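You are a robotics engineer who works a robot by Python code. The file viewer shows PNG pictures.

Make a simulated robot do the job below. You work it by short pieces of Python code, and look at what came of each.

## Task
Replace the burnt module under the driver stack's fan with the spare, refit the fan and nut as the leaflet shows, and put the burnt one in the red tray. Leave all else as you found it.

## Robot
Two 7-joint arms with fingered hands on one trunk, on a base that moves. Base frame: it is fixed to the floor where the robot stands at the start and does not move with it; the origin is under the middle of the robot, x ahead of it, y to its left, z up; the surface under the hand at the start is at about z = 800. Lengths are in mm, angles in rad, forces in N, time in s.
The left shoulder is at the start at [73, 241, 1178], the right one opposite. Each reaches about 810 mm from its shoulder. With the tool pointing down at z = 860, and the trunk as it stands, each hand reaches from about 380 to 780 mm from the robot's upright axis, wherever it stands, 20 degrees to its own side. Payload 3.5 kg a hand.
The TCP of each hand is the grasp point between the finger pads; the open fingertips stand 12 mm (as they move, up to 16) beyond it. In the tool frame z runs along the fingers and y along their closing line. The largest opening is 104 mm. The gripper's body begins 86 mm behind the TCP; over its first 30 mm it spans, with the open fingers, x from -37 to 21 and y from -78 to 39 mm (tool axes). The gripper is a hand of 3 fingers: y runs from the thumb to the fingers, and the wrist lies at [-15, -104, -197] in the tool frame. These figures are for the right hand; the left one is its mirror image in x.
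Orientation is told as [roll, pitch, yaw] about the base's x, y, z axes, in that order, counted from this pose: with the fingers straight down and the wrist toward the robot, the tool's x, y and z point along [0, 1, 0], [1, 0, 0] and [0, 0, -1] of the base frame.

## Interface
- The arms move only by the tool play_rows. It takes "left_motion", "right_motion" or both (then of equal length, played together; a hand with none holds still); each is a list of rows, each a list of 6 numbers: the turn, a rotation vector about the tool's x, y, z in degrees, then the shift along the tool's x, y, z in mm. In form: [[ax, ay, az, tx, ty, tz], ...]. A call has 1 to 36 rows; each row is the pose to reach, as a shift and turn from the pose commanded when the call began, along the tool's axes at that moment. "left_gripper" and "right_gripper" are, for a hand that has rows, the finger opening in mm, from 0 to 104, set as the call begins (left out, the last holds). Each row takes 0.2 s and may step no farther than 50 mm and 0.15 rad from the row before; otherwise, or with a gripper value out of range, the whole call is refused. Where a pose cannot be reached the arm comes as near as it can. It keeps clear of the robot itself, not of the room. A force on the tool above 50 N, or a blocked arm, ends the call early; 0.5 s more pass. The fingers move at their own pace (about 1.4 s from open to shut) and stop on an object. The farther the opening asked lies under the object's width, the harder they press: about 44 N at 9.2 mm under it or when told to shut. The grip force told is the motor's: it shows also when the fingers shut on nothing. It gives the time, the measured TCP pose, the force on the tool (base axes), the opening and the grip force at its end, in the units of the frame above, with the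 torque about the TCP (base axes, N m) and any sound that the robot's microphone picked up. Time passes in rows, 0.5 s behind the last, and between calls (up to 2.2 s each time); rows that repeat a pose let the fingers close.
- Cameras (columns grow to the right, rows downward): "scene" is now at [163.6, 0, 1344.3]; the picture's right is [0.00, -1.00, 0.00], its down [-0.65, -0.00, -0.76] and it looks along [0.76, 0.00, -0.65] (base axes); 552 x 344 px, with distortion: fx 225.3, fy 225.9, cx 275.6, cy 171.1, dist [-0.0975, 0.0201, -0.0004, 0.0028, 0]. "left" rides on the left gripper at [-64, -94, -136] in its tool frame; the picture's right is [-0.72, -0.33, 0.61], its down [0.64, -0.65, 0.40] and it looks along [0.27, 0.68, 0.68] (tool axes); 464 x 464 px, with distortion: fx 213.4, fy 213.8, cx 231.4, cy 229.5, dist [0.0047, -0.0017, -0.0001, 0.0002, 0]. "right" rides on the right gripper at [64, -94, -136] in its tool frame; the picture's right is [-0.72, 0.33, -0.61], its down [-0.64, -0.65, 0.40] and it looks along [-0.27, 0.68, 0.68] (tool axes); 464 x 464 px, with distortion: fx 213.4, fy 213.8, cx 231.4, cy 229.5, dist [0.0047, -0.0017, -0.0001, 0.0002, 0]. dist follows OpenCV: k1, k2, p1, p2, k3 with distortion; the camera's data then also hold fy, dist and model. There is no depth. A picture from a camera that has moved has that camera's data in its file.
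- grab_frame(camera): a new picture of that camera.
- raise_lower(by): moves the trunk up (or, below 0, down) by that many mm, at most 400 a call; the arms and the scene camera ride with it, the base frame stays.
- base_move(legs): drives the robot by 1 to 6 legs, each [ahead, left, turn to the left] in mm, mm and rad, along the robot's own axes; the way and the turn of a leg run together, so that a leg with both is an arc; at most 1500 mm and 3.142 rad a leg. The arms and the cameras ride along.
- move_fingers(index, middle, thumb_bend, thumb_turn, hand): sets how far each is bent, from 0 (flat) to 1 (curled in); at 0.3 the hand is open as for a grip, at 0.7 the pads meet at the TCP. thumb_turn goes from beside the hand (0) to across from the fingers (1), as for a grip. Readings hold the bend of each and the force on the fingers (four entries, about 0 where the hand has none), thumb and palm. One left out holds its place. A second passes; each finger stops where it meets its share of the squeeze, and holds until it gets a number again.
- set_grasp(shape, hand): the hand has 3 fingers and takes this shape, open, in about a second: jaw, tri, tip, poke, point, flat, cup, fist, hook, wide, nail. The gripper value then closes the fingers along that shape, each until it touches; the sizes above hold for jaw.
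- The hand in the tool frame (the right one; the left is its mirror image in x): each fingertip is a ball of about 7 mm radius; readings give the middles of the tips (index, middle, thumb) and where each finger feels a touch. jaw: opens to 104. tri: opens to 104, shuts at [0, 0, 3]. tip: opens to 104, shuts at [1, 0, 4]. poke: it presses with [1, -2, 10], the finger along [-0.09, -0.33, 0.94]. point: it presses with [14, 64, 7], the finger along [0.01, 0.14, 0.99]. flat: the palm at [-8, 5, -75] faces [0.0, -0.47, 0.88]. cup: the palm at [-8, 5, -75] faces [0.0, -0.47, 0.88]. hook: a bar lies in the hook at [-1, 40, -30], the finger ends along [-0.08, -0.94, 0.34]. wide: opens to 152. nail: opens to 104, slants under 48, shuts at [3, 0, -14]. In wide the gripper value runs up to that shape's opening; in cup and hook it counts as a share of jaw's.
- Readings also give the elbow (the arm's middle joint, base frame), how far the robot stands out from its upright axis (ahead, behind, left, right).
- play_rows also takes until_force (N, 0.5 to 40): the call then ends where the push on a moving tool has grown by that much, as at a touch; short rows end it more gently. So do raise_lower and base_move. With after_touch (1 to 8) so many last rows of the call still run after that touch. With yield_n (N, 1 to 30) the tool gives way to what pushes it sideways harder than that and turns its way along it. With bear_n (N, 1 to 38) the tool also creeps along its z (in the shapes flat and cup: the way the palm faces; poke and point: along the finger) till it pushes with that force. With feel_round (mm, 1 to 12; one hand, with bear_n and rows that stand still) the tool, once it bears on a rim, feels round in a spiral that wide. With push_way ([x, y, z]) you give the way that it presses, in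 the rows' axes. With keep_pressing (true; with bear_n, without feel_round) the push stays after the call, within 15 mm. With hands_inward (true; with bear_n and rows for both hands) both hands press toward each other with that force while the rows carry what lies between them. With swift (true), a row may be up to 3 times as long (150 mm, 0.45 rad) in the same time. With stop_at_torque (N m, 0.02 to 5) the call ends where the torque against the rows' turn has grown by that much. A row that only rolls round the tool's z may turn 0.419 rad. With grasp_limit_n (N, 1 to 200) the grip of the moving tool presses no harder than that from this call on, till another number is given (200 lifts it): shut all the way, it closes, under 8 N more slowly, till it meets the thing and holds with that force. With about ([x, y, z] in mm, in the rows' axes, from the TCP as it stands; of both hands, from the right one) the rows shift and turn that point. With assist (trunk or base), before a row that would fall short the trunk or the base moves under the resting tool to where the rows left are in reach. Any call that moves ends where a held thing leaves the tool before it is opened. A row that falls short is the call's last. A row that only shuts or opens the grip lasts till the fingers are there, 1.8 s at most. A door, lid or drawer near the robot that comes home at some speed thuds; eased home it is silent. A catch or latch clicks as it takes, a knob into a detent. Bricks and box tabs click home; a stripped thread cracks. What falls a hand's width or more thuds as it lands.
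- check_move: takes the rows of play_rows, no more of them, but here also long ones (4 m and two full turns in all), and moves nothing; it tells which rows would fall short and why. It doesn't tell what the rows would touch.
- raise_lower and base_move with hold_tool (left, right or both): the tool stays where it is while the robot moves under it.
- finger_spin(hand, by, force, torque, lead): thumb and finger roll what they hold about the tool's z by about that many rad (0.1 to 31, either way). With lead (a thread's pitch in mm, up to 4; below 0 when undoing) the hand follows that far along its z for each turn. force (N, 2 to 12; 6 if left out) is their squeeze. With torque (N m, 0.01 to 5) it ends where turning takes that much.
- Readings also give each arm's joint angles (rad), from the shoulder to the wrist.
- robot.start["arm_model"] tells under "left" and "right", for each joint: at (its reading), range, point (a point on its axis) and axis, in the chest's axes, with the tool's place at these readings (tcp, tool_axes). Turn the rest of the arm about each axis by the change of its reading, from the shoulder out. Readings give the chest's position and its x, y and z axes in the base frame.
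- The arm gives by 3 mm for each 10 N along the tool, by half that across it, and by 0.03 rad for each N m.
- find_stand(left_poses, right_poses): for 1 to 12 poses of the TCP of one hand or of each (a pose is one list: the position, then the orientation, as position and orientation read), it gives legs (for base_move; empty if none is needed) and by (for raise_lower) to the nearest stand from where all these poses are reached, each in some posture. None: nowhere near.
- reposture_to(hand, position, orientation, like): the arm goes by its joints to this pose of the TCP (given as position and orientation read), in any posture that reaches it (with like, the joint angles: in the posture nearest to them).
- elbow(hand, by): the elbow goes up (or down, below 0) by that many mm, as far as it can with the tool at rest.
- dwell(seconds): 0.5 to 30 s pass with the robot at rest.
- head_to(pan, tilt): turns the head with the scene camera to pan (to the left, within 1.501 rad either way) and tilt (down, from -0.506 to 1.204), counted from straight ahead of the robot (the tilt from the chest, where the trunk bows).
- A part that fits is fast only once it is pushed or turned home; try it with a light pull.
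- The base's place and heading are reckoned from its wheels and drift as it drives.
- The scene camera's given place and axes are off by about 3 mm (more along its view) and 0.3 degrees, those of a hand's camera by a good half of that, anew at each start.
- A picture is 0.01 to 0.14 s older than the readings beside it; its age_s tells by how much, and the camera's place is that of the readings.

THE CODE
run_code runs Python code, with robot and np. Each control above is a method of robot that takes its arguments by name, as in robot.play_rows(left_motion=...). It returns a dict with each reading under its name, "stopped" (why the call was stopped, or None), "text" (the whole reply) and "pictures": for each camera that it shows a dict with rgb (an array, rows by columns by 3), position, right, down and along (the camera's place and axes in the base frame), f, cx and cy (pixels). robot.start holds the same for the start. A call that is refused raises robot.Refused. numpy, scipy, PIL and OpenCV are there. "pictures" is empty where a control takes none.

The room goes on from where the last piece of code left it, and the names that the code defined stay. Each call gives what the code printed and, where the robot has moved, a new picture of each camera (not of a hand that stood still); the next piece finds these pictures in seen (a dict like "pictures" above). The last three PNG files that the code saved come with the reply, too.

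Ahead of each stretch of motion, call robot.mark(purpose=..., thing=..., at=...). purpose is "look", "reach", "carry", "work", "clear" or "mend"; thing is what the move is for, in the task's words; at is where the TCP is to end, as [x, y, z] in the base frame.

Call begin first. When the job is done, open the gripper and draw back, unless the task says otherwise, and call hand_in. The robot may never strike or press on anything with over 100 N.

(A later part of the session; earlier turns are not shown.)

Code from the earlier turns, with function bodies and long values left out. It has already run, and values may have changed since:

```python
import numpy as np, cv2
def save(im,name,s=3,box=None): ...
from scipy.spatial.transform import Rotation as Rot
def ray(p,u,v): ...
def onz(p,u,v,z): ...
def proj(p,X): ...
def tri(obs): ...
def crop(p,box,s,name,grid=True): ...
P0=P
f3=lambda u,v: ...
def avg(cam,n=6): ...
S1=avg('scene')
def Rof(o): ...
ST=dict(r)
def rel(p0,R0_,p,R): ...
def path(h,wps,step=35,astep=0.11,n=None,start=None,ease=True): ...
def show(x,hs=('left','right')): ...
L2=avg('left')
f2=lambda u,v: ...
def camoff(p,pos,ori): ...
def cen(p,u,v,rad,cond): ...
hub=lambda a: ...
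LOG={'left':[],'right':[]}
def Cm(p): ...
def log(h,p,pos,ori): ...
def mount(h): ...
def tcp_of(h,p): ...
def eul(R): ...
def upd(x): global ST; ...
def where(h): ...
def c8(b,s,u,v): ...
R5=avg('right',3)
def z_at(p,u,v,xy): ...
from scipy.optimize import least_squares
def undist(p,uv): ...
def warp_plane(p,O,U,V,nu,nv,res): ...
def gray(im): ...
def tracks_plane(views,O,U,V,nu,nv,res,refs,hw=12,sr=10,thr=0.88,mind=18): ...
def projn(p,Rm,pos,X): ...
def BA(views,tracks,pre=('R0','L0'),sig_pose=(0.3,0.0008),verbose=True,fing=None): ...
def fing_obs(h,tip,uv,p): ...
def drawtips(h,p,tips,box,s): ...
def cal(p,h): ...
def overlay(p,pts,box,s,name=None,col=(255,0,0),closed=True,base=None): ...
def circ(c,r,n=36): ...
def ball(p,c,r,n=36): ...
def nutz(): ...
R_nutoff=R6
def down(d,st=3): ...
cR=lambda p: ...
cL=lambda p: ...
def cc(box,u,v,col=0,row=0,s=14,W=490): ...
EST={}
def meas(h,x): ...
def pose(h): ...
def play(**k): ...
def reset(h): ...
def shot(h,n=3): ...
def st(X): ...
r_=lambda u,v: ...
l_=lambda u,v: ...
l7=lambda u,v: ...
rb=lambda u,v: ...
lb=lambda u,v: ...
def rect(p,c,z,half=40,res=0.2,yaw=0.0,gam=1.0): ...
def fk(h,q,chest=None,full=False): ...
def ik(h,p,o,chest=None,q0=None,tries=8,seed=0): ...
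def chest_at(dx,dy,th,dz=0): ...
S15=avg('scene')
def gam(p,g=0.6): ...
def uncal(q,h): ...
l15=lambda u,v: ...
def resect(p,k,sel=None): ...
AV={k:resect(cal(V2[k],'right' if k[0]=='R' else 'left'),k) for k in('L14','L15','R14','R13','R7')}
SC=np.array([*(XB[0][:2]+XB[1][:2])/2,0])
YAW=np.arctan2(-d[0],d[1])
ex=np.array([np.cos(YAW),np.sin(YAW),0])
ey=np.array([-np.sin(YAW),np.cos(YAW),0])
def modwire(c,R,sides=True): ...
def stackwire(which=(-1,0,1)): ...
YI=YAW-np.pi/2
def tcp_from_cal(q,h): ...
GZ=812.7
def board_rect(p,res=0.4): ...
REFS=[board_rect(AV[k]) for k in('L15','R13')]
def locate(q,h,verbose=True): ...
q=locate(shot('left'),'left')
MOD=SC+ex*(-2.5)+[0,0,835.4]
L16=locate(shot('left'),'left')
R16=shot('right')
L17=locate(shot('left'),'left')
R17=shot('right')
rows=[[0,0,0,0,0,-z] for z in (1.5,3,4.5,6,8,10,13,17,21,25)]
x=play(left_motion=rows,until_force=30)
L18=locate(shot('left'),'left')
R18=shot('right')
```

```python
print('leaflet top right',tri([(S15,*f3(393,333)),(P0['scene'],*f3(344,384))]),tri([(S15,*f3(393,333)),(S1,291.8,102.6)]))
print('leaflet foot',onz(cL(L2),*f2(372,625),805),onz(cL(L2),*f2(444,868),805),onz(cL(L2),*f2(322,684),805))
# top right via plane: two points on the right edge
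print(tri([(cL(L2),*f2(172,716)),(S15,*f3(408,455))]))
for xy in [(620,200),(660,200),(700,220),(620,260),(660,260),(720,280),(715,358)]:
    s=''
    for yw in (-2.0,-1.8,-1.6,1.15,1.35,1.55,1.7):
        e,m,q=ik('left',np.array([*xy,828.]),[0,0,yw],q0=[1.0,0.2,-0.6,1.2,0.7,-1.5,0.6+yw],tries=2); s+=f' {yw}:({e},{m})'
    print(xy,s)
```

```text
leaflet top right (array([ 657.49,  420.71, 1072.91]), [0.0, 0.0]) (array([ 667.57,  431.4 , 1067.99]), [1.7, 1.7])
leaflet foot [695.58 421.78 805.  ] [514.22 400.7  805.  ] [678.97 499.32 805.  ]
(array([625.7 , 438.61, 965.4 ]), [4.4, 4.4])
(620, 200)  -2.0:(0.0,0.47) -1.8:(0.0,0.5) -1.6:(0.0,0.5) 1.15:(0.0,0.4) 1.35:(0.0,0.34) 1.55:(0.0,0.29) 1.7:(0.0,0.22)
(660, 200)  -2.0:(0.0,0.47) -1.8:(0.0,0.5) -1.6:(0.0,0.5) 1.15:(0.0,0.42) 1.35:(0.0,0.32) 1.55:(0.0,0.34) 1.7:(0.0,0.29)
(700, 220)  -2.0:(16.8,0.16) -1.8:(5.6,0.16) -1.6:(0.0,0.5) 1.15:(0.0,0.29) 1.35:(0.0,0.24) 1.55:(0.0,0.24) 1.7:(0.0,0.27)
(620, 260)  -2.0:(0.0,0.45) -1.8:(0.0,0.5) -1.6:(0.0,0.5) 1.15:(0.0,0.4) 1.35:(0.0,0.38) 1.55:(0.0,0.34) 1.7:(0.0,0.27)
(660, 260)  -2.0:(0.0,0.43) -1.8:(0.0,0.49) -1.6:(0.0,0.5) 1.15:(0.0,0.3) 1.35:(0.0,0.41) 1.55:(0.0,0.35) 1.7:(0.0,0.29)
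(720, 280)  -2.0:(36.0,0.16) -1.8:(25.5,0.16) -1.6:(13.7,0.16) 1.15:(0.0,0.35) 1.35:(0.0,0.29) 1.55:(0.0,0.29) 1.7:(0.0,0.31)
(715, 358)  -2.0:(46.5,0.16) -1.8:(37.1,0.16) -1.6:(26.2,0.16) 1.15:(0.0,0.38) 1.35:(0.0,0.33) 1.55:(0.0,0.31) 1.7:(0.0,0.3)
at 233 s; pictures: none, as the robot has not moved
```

```python
L_burnt=L18; R_burnt=R18; EST['left']=(*L18['tcp'],0.05)
BP=np.array([745,215,826.])
robot.mark(purpose="carry",thing="burnt module",at=BP.tolist())
rows=path('left',[([699,8,890],[0,0,-1.4]),([712,90,903],[0,0,-0.95]),([735,180,888],[0,0,-0.3]),([745,215,858],[0,0,0.0]),([745,215,835],[0,0,0.0])],step=26)
print(len(rows),robot.check_move(left_motion=rows)['text'])
x=play(left_motion=rows,grasp_limit_n=12); show(x,['left']); where('left')
L19=shot('left');R19=shot('right');S19=avg('scene')
x=play(left_motion=down(16,2),until_force=3); show(x,['left']); where('left')
L20=shot('left')
save(L20['rgb'],'l.png',2);crop(gam(R19),(95,55,190,175),8,'r0.png');save(S19['rgb'],'s.png',2)
```

```text
19 every row is in reach
left fingertips at the last pose, as now bent (base frame): [[756.0, 215.0, 831.0], [741.0, 224.0, 893.0], [730.0, 215.0, 832.0]]
stopped: None clock 236.9
left [742.6, 215.8, 834.3] [0.006, 0.0, 0.004] F [-1.1, -0.1, 0.6] M [0.0, -0.02, 0.01] w 10.0 g 11.8 ff [12.1, 0.0, 0.0, 0.0, 11.9, 0.0]
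   tips [[0.3, 11.6, 5.8], [8.5, -1.6, -58.8], [0.2, -15.1, 2.6]]
  > left joints allow a turn about the tool's z of: [1.222, -1.396]
left tcp~ [742.53 216.64 834.21] [4.5 0.7 2.9] mrad
stopped: stopped in row 8 (left hand): the force on the tool changed by as much as was asked; the commanded pose now lies on the row's line, as far along as the tool got clock 239.2
left [743.6, 215.2, 822.4] [-0.003, -0.002, 0.003] F [0.5, -0.1, 0.3] M [-0.01, 0.03, -0.02] w 8.9 g 12.2 ff [12.4, 0.0, 0.0, 0.0, 12.2, 0.0]
   tips [[-0.4, 10.8, 4.0], [8.5, -1.6, -58.8], [-0.3, -15.9, 2.8]]
  > left joints allow a turn about the tool's z of: [1.222, -1.396]
  > stopped in row 8 (left hand): the force on the tool changed by as much as was asked; the commanded pose now lies on the row's line, as far along as the tool got
left tcp~ [743.57 215.84 822.55] [-3.6 -0.8  2.6] mrad
at 239 s; pictures: scene, left, l.png, r0.png, s.png
```

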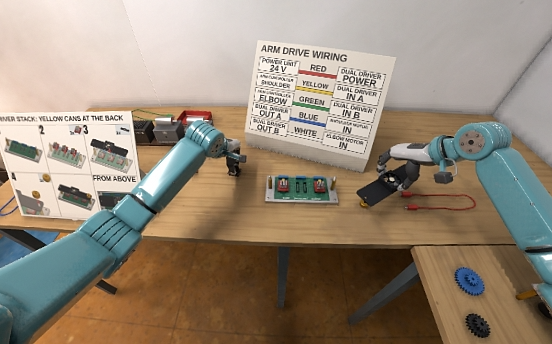

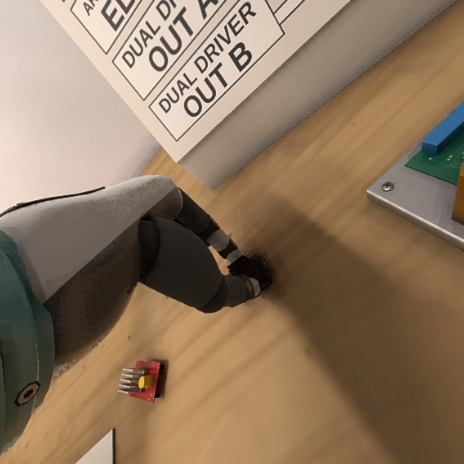

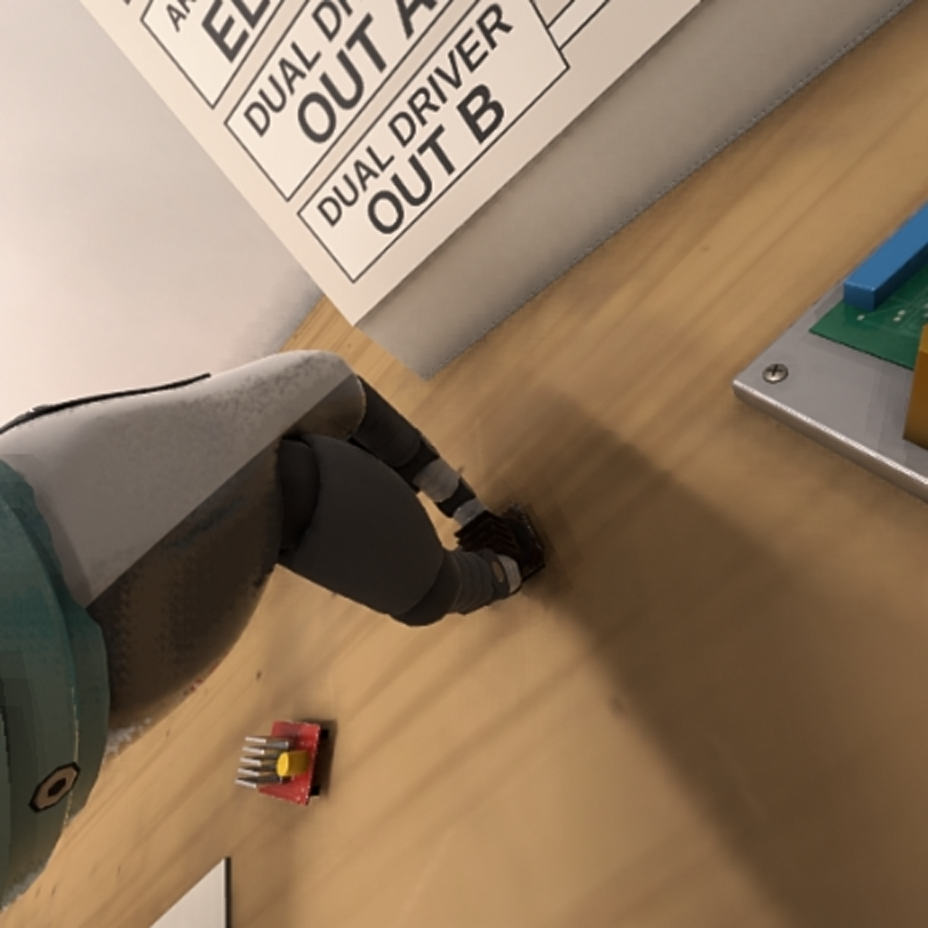

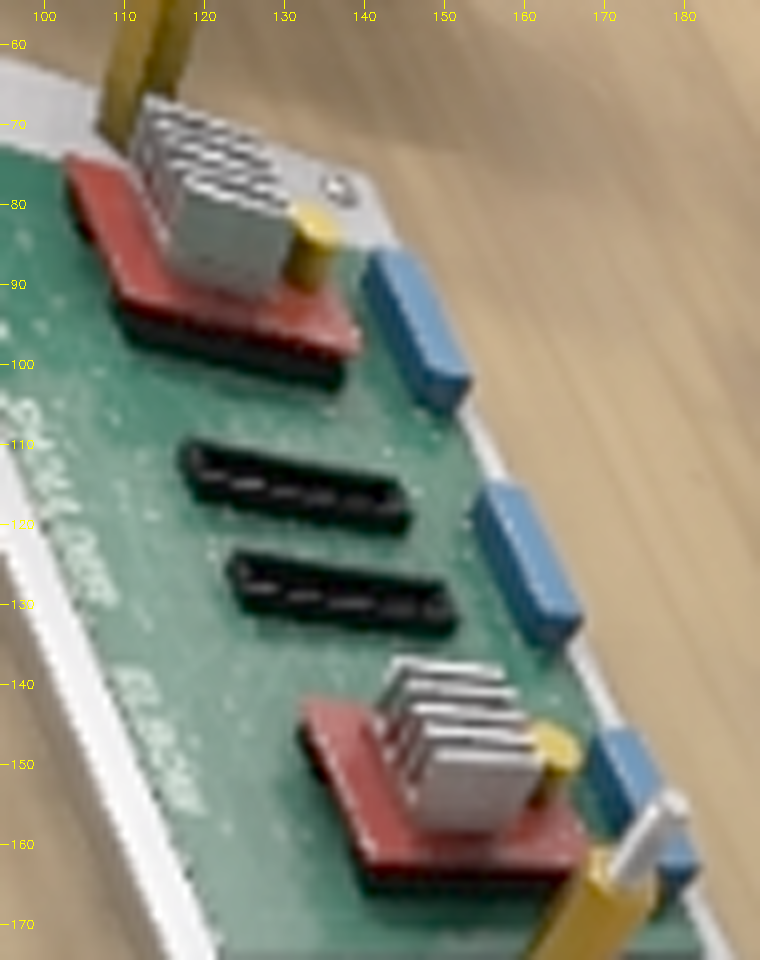

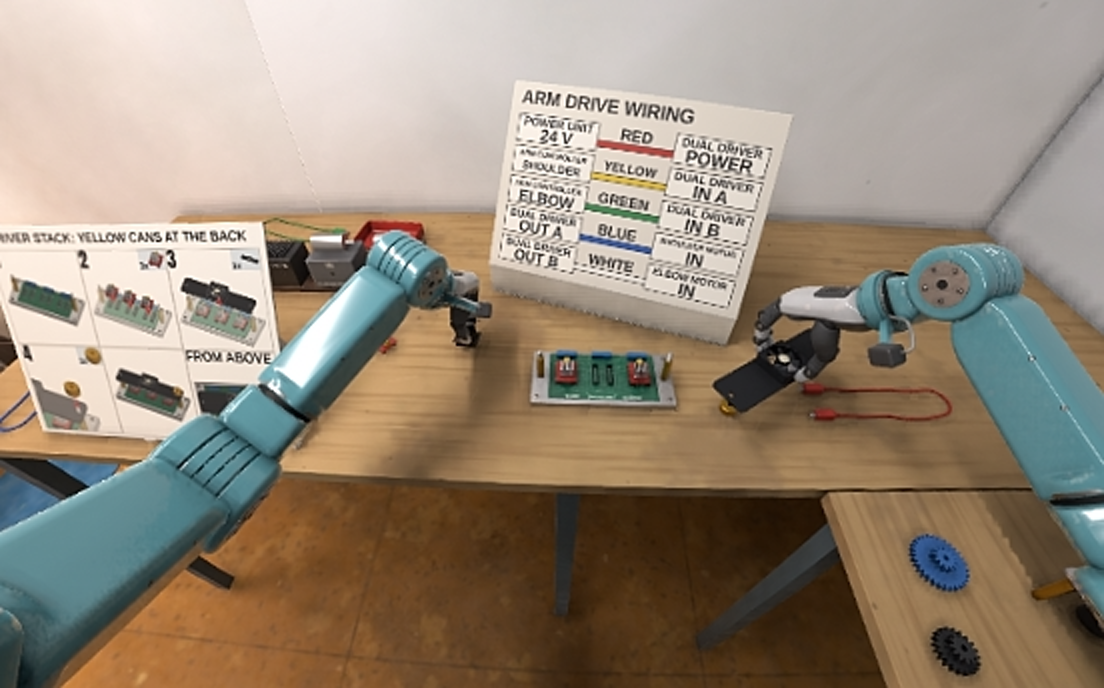

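```python
BURNTDOWN=pose('left')
crop(gam(L20,0.8),(110,350,175,410),16,'l.png')
crop(gam(L20,0.5),(215,240,285,305),12,'t.png')
```

```text
at 239 s; pictures: l.png, t.png
```

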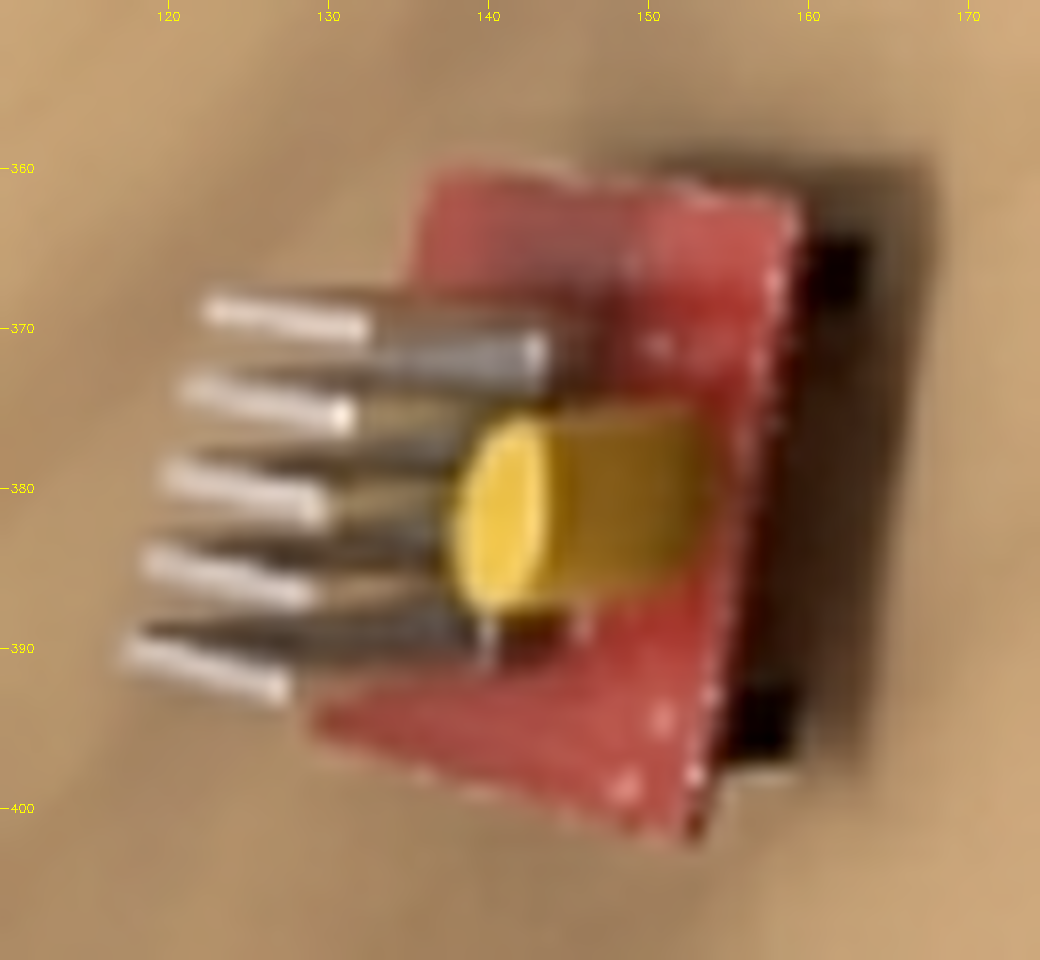

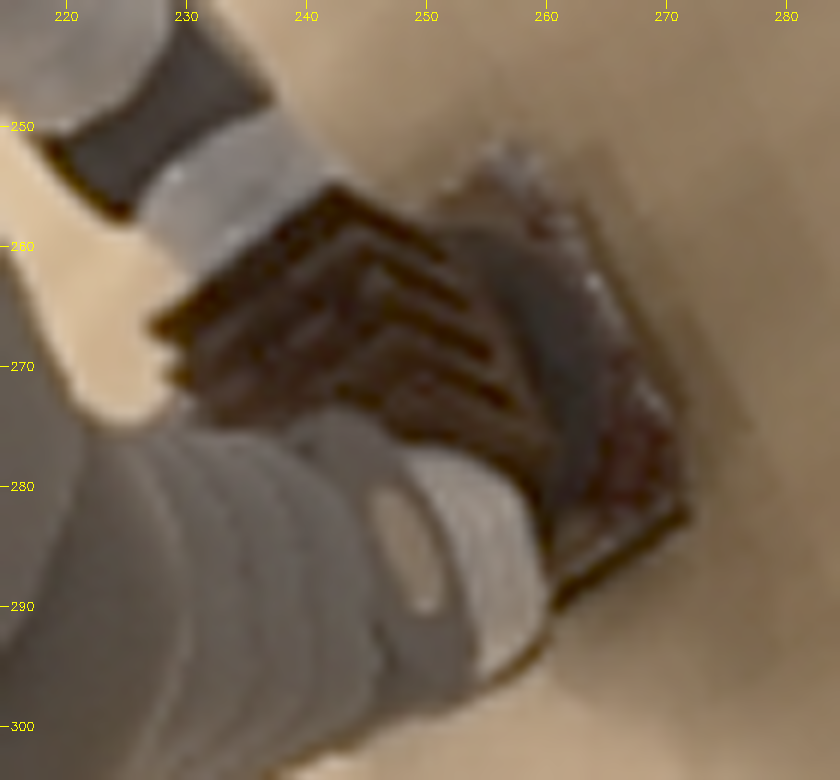

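```python
def fitmod(obs,z0,flat=True,zprior=None,tiltsd=0.15):
    """obs: (pic,(u,v),model point); z0=[x,y,z,yaw]"""
    def mk(z): return z[:3],Rot.from_euler('xyz',[z[4],z[5],z[3]]).as_matrix()
    def res(z):
        c,R=mk(z); r=[(proj(p,c+R@np.array(m,float))[0]-uv)/0.4 for p,uv,m in obs]
        r.append(z[4:]/(0.002 if flat else tiltsd))
        if zprior: r.append([(z[2]-zprior[0])/zprior[1]])
        return np.concatenate(r)
    r=least_squares(res,list(z0)+[0,0],loss='soft_l1',x_scale=[1,1,1,.02,.02,.02]); sd=np.sqrt(np.diag(np.linalg.inv(r.jac.T@r.jac)))
    print('fit',r.x[:3],'yaw,roll,pitch deg',np.degrees(r.x[3:]),'sd',sd[:3],np.degrees(sd[3:]),'rms',np.sqrt(np.mean(r.fun[:2*len(obs)]**2))*.4); return mk(r.x)
k=lambda u,v:c8((110,350),16,u,v)
obs=[(L20,k(797,200),(20,15,0)),(L20,k(688,845),(20,-15,0)),(L20,k(432,160),(-20,15,0)),(L20,k(292,735),(-20,-15,0)),(L20,k(500,515),(13.4,0,11.3)),
     (L20,k(202,295),(-13,9,17.6)),(L20,k(372,315),(5,9,17.6)),(L20,k(118,665),(-13,-9,17.6)),(L20,k(290,705),(5,-9,17.6))]
cS,RSp=fitmod(obs,[715,358,810,-2.06])
obs2=obs+[(cR(R5),c8((190,55),20,415,385),(13.4,0,11.3)),(cR(R_nutoff),c8((215,80),18,388,358),(13.4,0,11.3))]
cS,RSp=fitmod(obs2,[715,358,810,-2.06],zprior=(809.5,1))
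overlay(gam(L20,0.8),modwire(cS,RSp),(110,350,175,410),14,'l.png',col=(0,255,255))
```

```text
fit [723.38 362.76 809.05] yaw,roll,pitch deg [-116.51    0.01    0.02] sd [0.57 1.65 1.12] [0.42 0.11 0.12] rms 0.37508484650326546
fit [723.34 362.71 809.05] yaw,roll,pitch deg [-116.54    0.01    0.02] sd [0.38 1.08 0.71] [0.42 0.11 0.12] rms 0.3953486107016346
at 239 s; pictures: l.png
```

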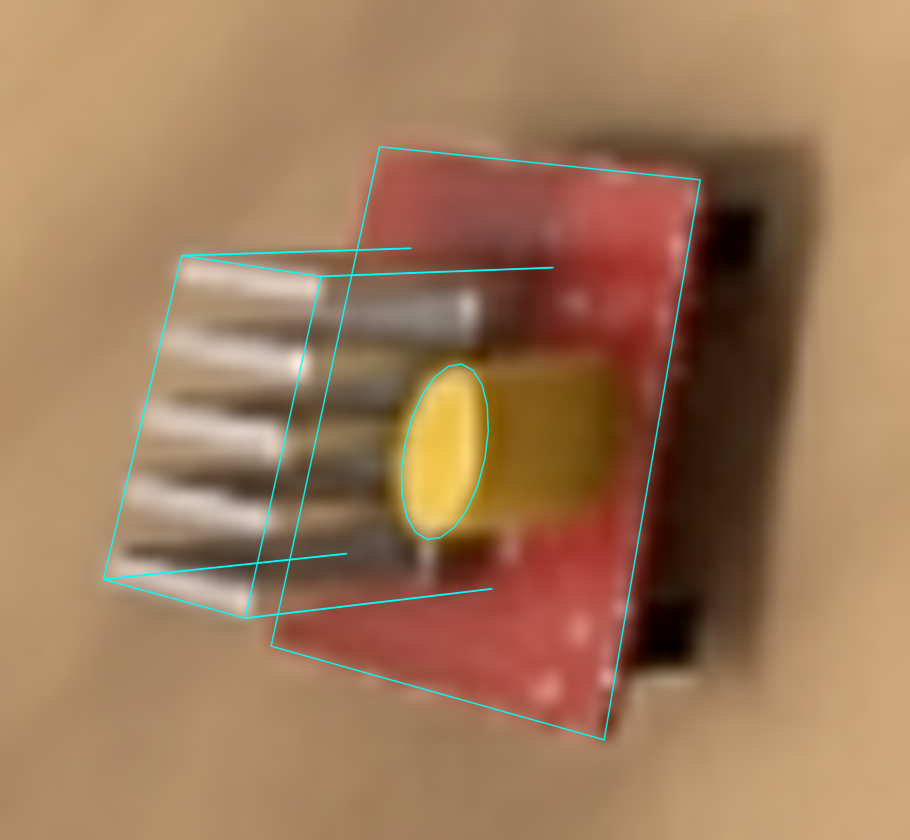

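```python
robot.mark(purpose="clear",thing="burnt module",at=[743.6,215.8,855])
x=play(left_motion=[[0]*6,[0]*6,[0,0,0,0,0,-2],[0,0,0,0,0,-14],[0,0,0,0,0,-32]],left_gripper=34); show(x,['left'])
L21=shot('left')
thS=np.arctan2(RSp[1,0],RSp[0,0]); YP=thS+np.pi; SP=cS+RSp@[2.5,0,11.5]; print(SP,YP)
robot.mark(purpose="reach",thing="spare module",at=SP.tolist())
rows=path('left',[([738,255,872],[0,0,0.35]),([725,345,868],[0,0,1.0]),(SP+[0,0,28],[0,0,YP])],step=26)
print(len(rows),robot.check_move(left_motion=rows)['text'])
x=play(left_motion=rows,left_gripper=46); show(x,['left']); where('left'); print(x['left_joint angles'],x['left_elbow'])
L22=shot('left')
save(L22['rgb'],'l.png',2);overlay(gam(L22,0.8),modwire(cS,RSp),(215,240,305,330),10,'t.png',col=(0,255,255));crop(gam(L21,0.6),(215,240,305,330),8,'t2.png')
```

```text
stopped: None clock 241.7
left [745.0, 215.2, 853.6] [-0.003, -0.002, 0.003] F [-0.1, 0.3, 0.9] M [0.0, -0.02, -0.02] w 32.7 g 0.0 ff [0.0, 0.0, 0.0, 0.0, 0.1, 0.1]
   tips [[0.2, 23.2, 4.2], [8.6, -4.4, -47.3], [0.3, -25.1, 3.2]]
  > left joints allow a turn about the tool's z of: [1.222, -1.396]
[722.22 360.47 820.54] 1.1076159578865994
13 every row is in reach
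left fingertips at the last pose, as now bent (base frame): [[733.0, 381.0, 844.0], [714.0, 359.0, 895.0], [711.0, 337.0, 845.0]]
stopped: None clock 244.7
left [724.2, 357.0, 846.6] [0.003, -0.005, 1.11] F [-0.3, 1.2, -0.7] M [0.0, -0.01, -0.02] w 42.8 g 0.1 ff [0.0, 0.0, 0.0, 0.1, 0.0, 0.0]
   tips [[0.1, 29.9, 3.9], [8.0, -2.8, -47.2], [-0.3, -30.8, 3.2]]
  > left joints allow a turn about the tool's z of: [2.269, -0.698]
left tcp~ [723.5  357.62 846.51] [   2.3   -4.5 1108.1] mrad
[0.92, 0.319, -0.396, 1.215, -0.119, -1.676, 1.227] [395.9, 324.0, 992.0]
at 245 s; pictures: scene, left, l.png, t.png, t2.png
```

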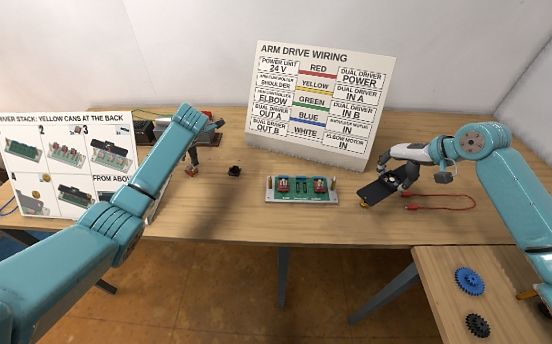

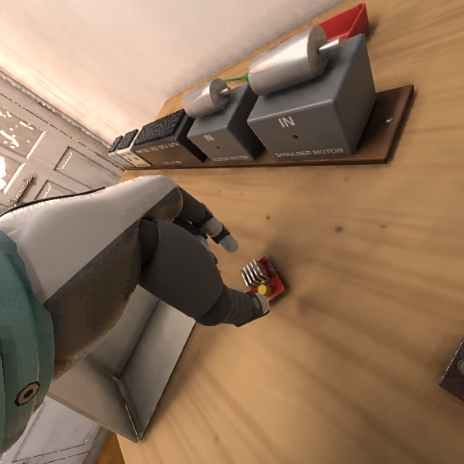

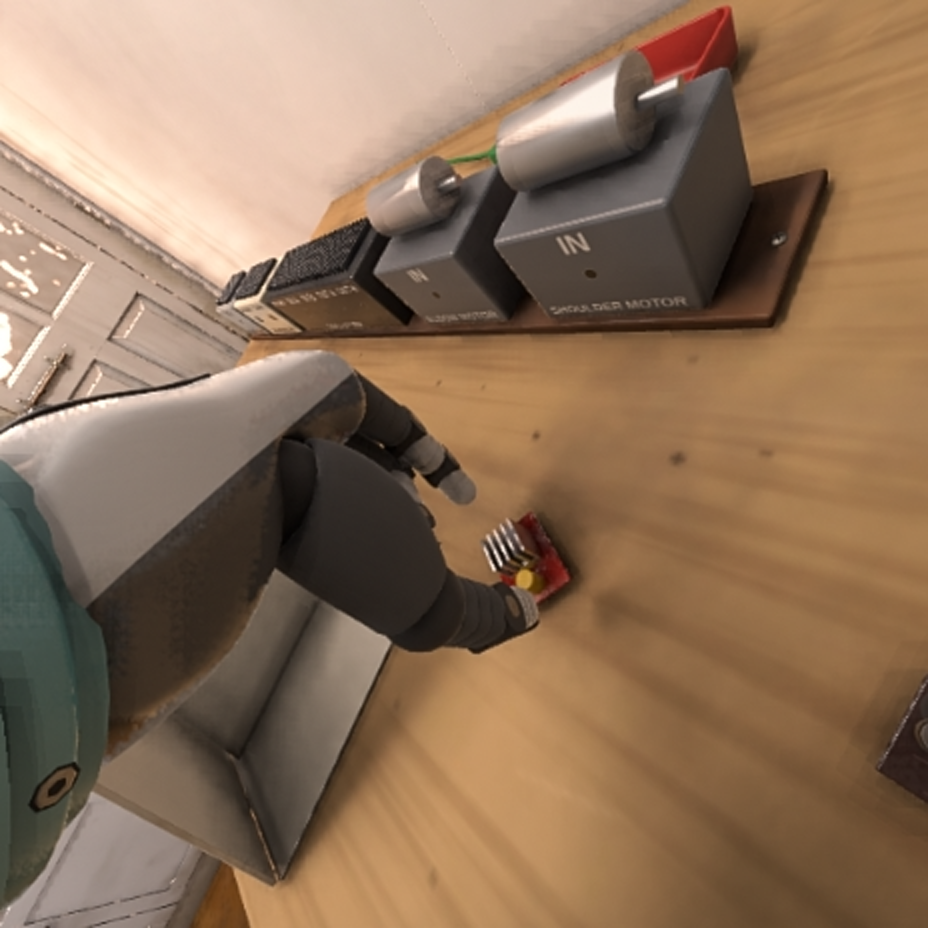

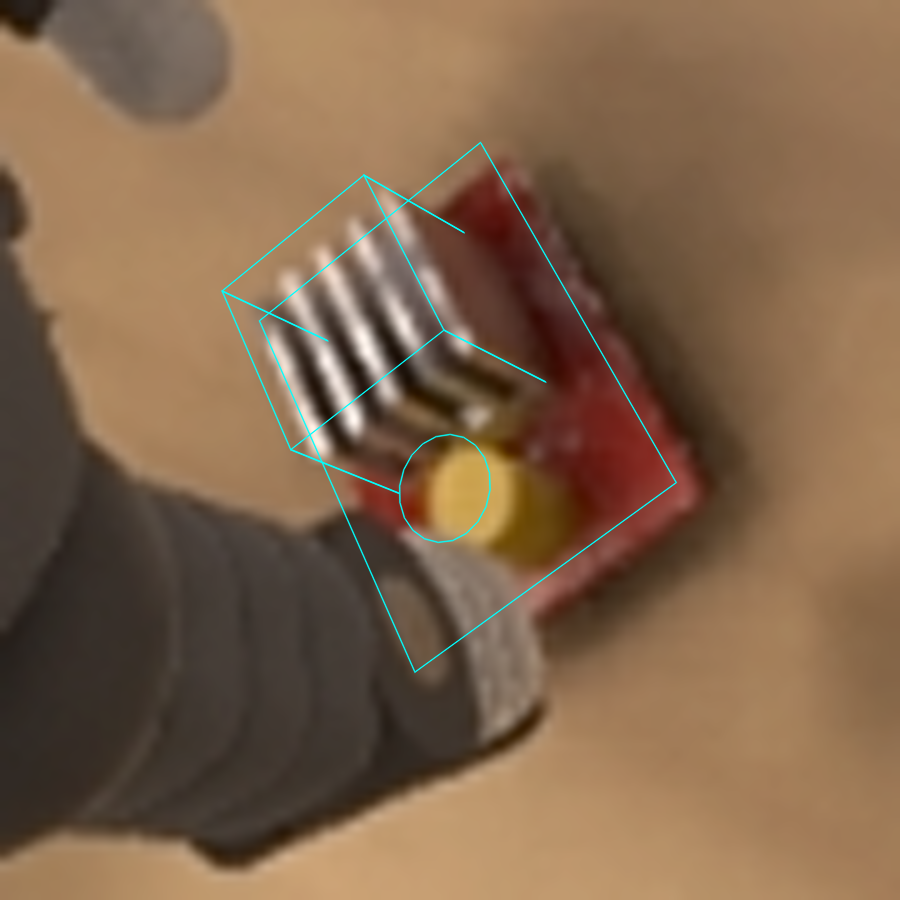

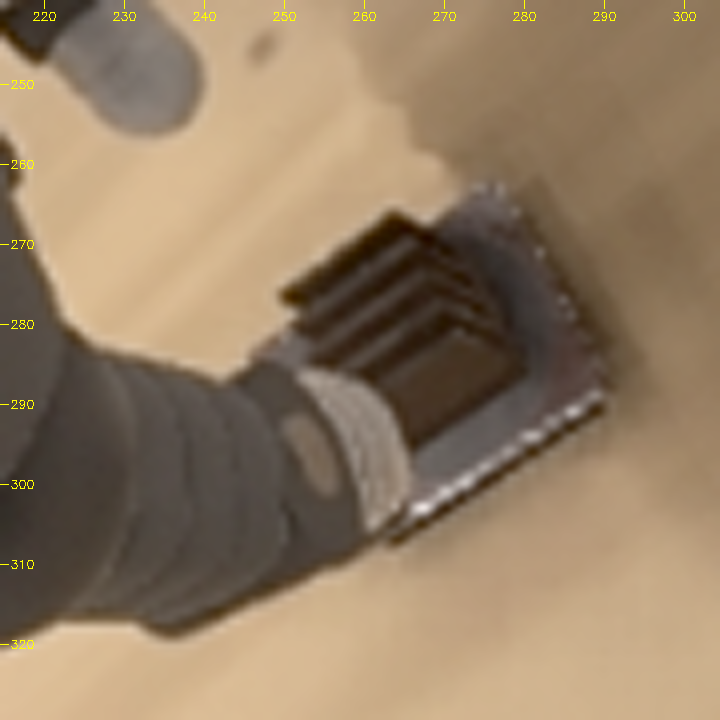

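```python
k2=lambda u,v:c8((215,240),10,u,v)
o22=[(L22,k2(507,155),(-20,15,0)),(L22,k2(707,497),(20,15,0)),(L22,k2(470,495),(13.4,0,11.3)),(L22,k2(395,186),(-13,9,17.6)),(L22,k2(475,345),(5,9,17.6)),(L22,k2(250,305),(-13,-9,17.6)),(L22,k2(318,462),(5,-9,17.6))]
fitmod(o22,[723,362,809,-2.03]); fitmod(o22,[723,362,809,-2.03],zprior=(809.3,0.3)); c3,R3_=fitmod(o22+obs,[723,362,809,-2.03])
print(tcp_of('left',L22['raw'])[0],ST['left_position'],pose('left')[0],ST['chest position'])
print(tcp_of('left',L20['raw'])[0],L20['tcp'][0]); print(fk('left',ST['left_joint angles'])[0])
print(len(LOG['left']),mount('left')[0],np.std([a for a,b in LOG['left']],0),mount('right')[0])
```

```text
fit [723.59 361.05 806.4 ] yaw,roll,pitch deg [-116.79   -0.     -0.  ] sd [0.18 1.03 1.44] [0.56 0.11 0.11] rms 0.2213201401553282
fit [723.76 359.1  809.17] yaw,roll,pitch deg [-116.64   -0.01   -0.01] sd [0.18 0.32 0.33] [0.6  0.11 0.11] rms 0.33356198190870745
fit [722.69 360.23 810.3 ] yaw,roll,pitch deg [-116.5    -0.01    0.01] sd [0.12 0.38 0.37] [0.39 0.11 0.11] rms 1.1208022957607744
[722.8  358.24 846.43] [724.2, 357.0, 846.6] [723.5  357.62 846.51] [153.0, -0.9, 1182.0]
[743.62 216.33 822.67] [743.57 215.84 822.55]
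[723.53 358.03 848.44]
26 [ -64.66  -93.62 -135.54] [0.94 0.79 0.49] [  63.37  -94.48 -135.96]
at 245 s; pictures: none, as the robot has not moved
```

```python
SP=np.array([722.6,357.4,820.5])
x=play(left_motion=path('left',[(SP+[0,0,12],[0,0,YP]),(SP,[0,0,YP])],n=5),left_gripper=46,until_force=4); show(x,['left']); where('left')
L23=shot('left')
overlay(gam(L23,0.8),modwire(np.array([723.7,359.6,808.6]),RSp),(205,230,295,320),10,'t.png',col=(0,255,255))
```

```text
stopped: None clock 246.2
left [721.7, 358.6, 820.6] [-0.003, 0.001, 1.107] F [0.3, -0.9, 0.5] M [0.0, 0.0, 0.01] w 42.8 g 0.1 ff [0.1, 0.1, 0.0, 0.1, 0.0, 0.0]
   tips [[0.1, 29.9, 3.9], [8.0, -2.8, -47.2], [-0.3, -30.8, 3.2]]
  > left joints allow a turn about the tool's z of: [2.094, -0.698]
left tcp~ [721.83 358.41 820.66] [  -1.4    0.8 1107.1] mrad
at 246 s; pictures: scene, left, t.png
```

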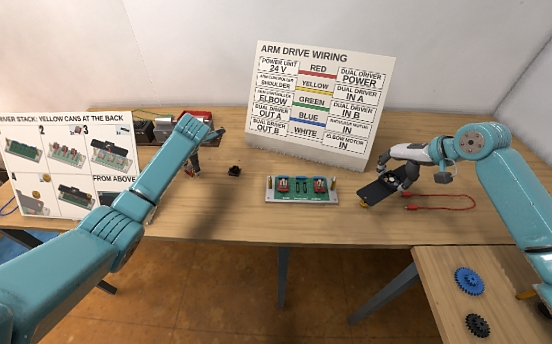

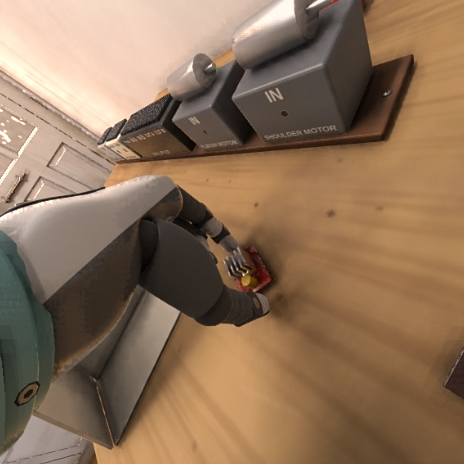

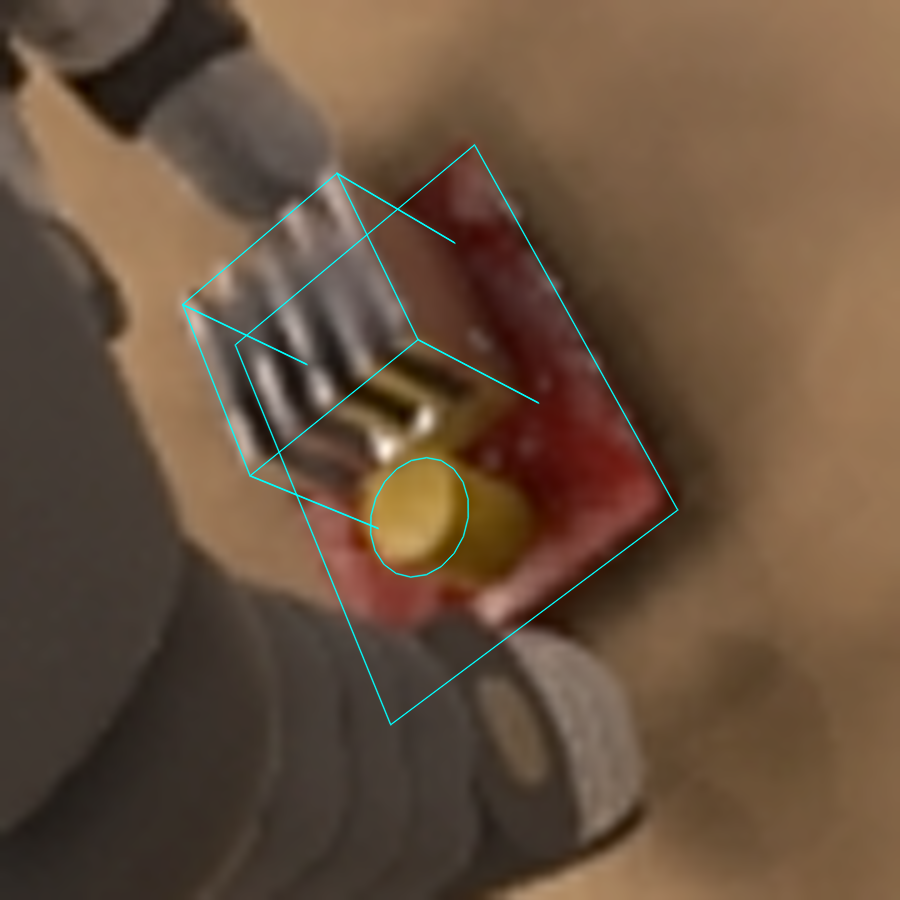

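```python
x=play(left_motion=[[0]*6]*4,left_gripper=0,grasp_limit_n=7); show(x,['left']); where('left')
L24=shot('left')
overlay(gam(L24,0.8),modwire(np.array([723.7,359.6,808.6]),RSp),(205,230,295,320),10,'t.png',col=(0,255,255))
```

```text
stopped: None clock 248.3
left [721.7, 358.5, 821.1] [-0.003, -0.001, 1.107] F [-0.6, -0.2, 0.5] M [0.05, 0.02, 0.0] w 26.2 g 7.1 ff [6.5, 0.0, 0.0, 0.0, 6.3, 0.0]
   tips [[-0.5, 22.2, 4.4], [8.1, -1.8, -55.5], [0.2, -19.3, 2.8]]
  > left joints allow a turn about the tool's z of: [2.094, -0.698]
left tcp~ [721.55 358.72 820.9 ] [  -2.     0.5 1106.9] mrad
at 248 s; pictures: scene, left, t.png
```

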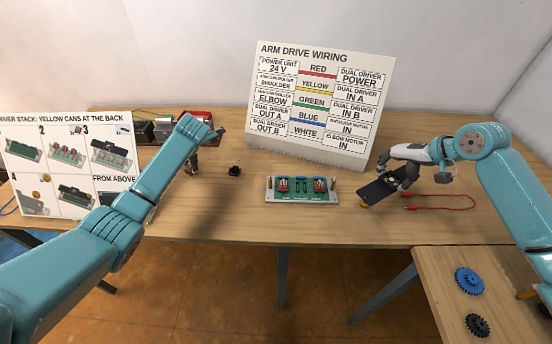

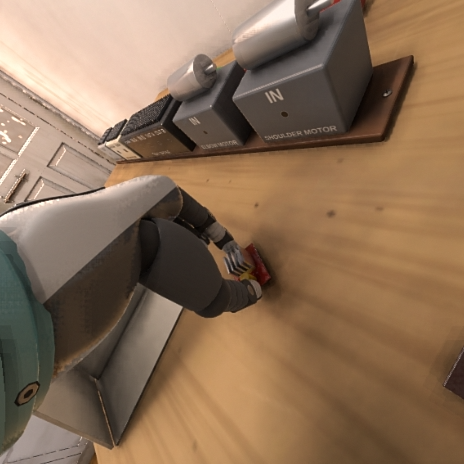

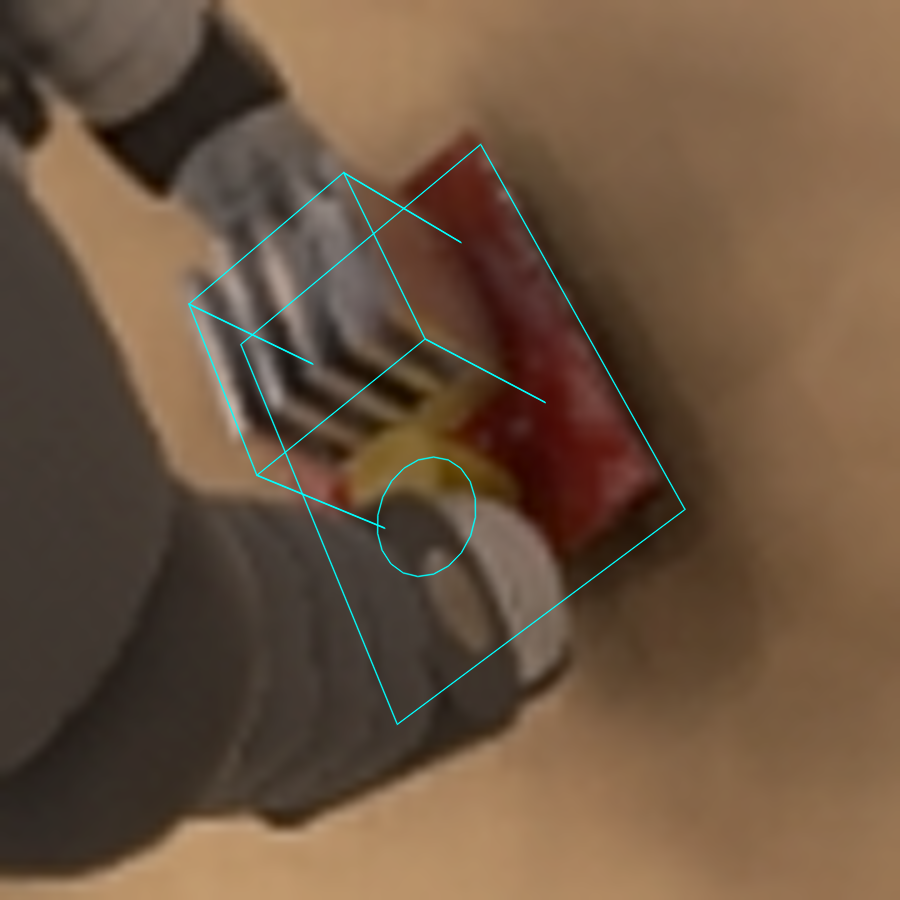

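```python
RP=np.array([640,190,821.]); PSI=-0.9
robot.mark(purpose="carry",thing="spare module",at=RP.tolist())
p0,_=pose('left')
rows=path('left',[(p0+[0,0,18],[0,0,YP]),([700,315,856],[0,0,0.65]),([650,210,854],[0,0,-0.65]),(RP+[0,0,22],[0,0,PSI]),(RP+[0,0,9],[0,0,PSI])],step=24,astep=0.115)
print(len(rows),robot.check_move(left_motion=rows)['text'])
x=play(left_motion=rows); show(x,['left']); where('left')
L25=shot('left');S25=avg('scene')
crop(gam(L25,0.8),(205,230,295,320),10,'t.png')
```

```text
24 every row is in reach
left fingertips at the last pose, as now bent (base frame): [[653.0, 172.0, 828.0], [645.0, 197.0, 888.0], [629.0, 205.0, 829.0]]
stopped: None clock 253.6
left [640.8, 190.6, 831.7] [-0.001, 0.002, -0.9] F [0.0, 0.0, 0.2] M [0.01, -0.06, -0.01] w 26.3 g 7.0 ff [6.5, 0.1, 0.1, 0.0, 6.4, 0.0]
   tips [[-0.5, 22.2, 4.4], [7.9, -1.8, -59.6], [-0.7, -19.3, 2.8]]
  > left joints allow a turn about the tool's z of: [1.571, -2.793]
left tcp~ [640.37 191.02 831.5 ] [  -1.8    0.9 -900.8] mrad
at 254 s; pictures: scene, left, t.png
```

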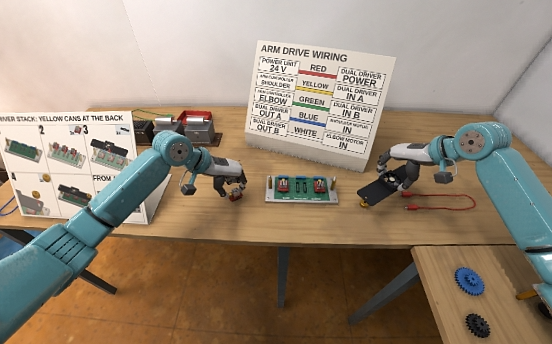

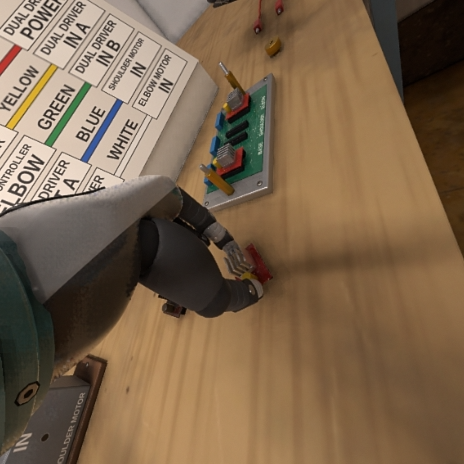

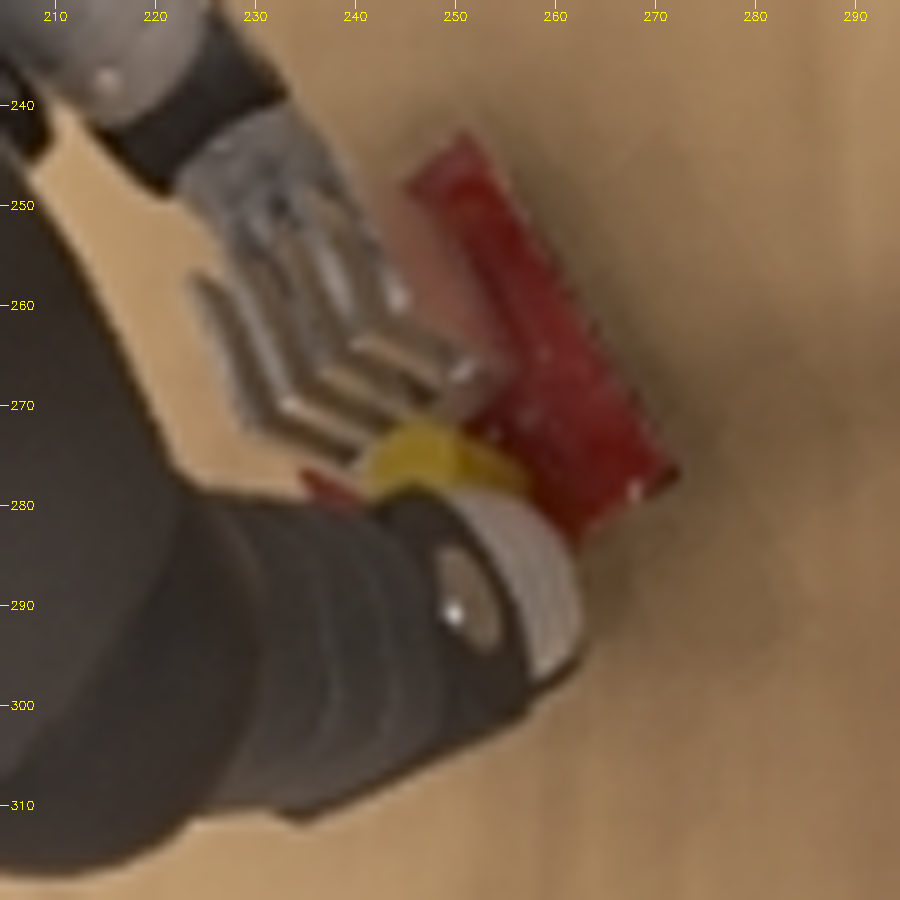

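```python
x=play(left_motion=down(16,2),until_force=2.5); show(x,['left']); p0,Rr=where('left')
assert x['stopped'] and 817<p0[2]<825
robot.mark(purpose="reach",thing="spare module",at=[641,189,823])
Y2=PSI+np.pi/2
tgt=p0+Rr@[0,5,0]; tgt[2]=846
rows=[[0]*6,[0]*6]+path('left',[(p0+[0,0,14],[0,0,PSI]),(p0+[0,0,24],[0,0,PSI+0.3]),(tgt,[0,0,Y2])],step=12,astep=0.12)
print(len(rows))
x=play(left_motion=rows,left_gripper=46); show(x,['left']); where('left')
L26=shot('left',5);S26=avg('scene')
crop(gam(L26,0.8),(215,240,305,330),10,'t.png')
```

```text
stopped: stopped in row 8 (left hand): the force on the tool changed by as much as was asked; the commanded pose now lies on the row's line, as far along as the tool got clock 255.8
left [641.4, 189.6, 821.1] [0.0, 0.0, -0.9] F [0.0, 0.7, 1.6] M [-0.03, 0.04, -0.03] w 28.2 g 4.3 ff [4.0, 0.1, 0.0, 0.0, 3.8, 0.0]
   tips [[0.2, 21.9, 4.2], [8.1, -4.3, -53.9], [-0.1, -19.9, 2.2]]
  > left joints allow a turn about the tool's z of: [1.571, -3.491]
  > stopped in row 8 (left hand): the force on the tool changed by as much as was asked; the commanded pose now lies on the row's line, as far along as the tool got
left tcp~ [640.89 190.4  821.11] [  -1.6    0.  -900.2] mrad
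20
stopped: None clock 261.2
left [643.7, 186.0, 845.3] [0.002, 0.001, 0.676] F [-0.4, -0.8, 0.7] M [0.0, 0.0, -0.02] w 45.9 g 0.0 ff [0.1, 0.1, 0.0, 0.0, 0.1, 0.1]
   tips [[-0.8, 30.2, 3.5], [9.3, -4.2, -47.3], [0.0, -30.6, 3.3]]
  > left joints allow a turn about the tool's z of: [3.142, -1.047]
left tcp~ [643.51 185.86 844.88] [ -0.3   1.9 675.2] mrad
at 261 s; pictures: scene, left, t.png
```

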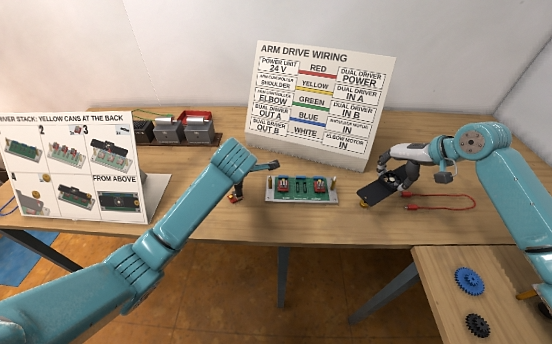

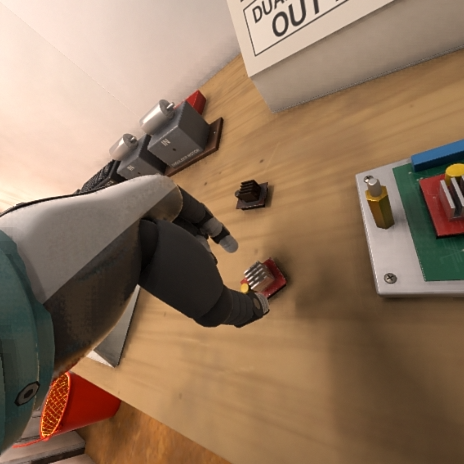

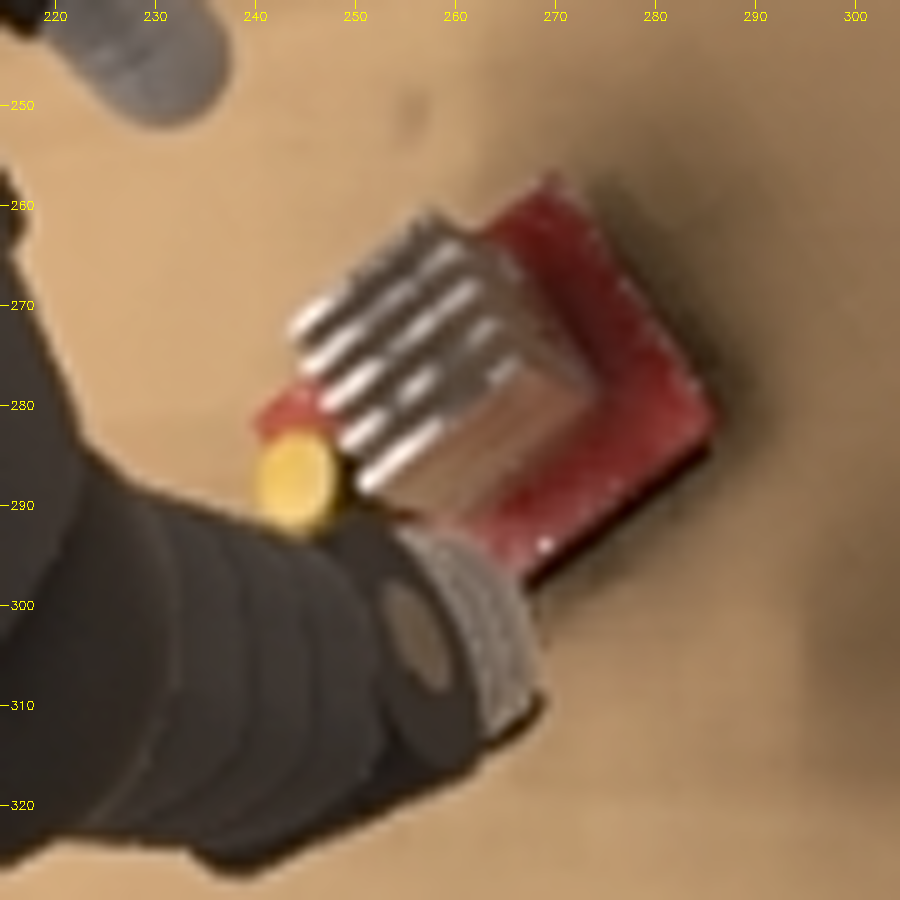

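```python
o26=[(L26,k2(553,172),(-20,-15,0)),(L26,k2(720,418),(-20,15,0)),(L26,k2(250,420),(20,-15,0)),(L26,k2(297,482),(13.4,0,11.3)),(L26,k2(430,210),(-13,-9,17.6)),(L26,k2(286,325),(5,-9,17.6)),(L26,k2(362,497),(5,9,17.6)),(L26,k2(522,372),(-13,9,17.6))]
fitmod(o26,[642,188,809,2.24]); c4,R4_=fitmod(o26,[642,188,809,2.24],zprior=(809.0,0.5))
overlay(gam(L26,0.8),modwire(c4,R4_),(215,240,305,330),10,'t.png',col=(0,255,255))
print(c4+R4_@[-2,0,13.2],np.arctan2(R4_[1,0],R4_[0,0])-np.pi/2)
```

```text
fit [642.64 187.86 807.17] yaw,roll,pitch deg [130.22  -0.02   0.  ] sd [0.38 0.97 1.48] [0.61 0.12 0.11] rms 0.3195968209754253
fit [642.28 186.82 808.79] yaw,roll,pitch deg [130.13  -0.01   0.  ] sd [0.21 0.38 0.53] [0.62 0.11 0.11] rms 0.35117061304162656
[643.57 185.29 821.99] 0.7003256585755673
at 261 s; pictures: t.png
```

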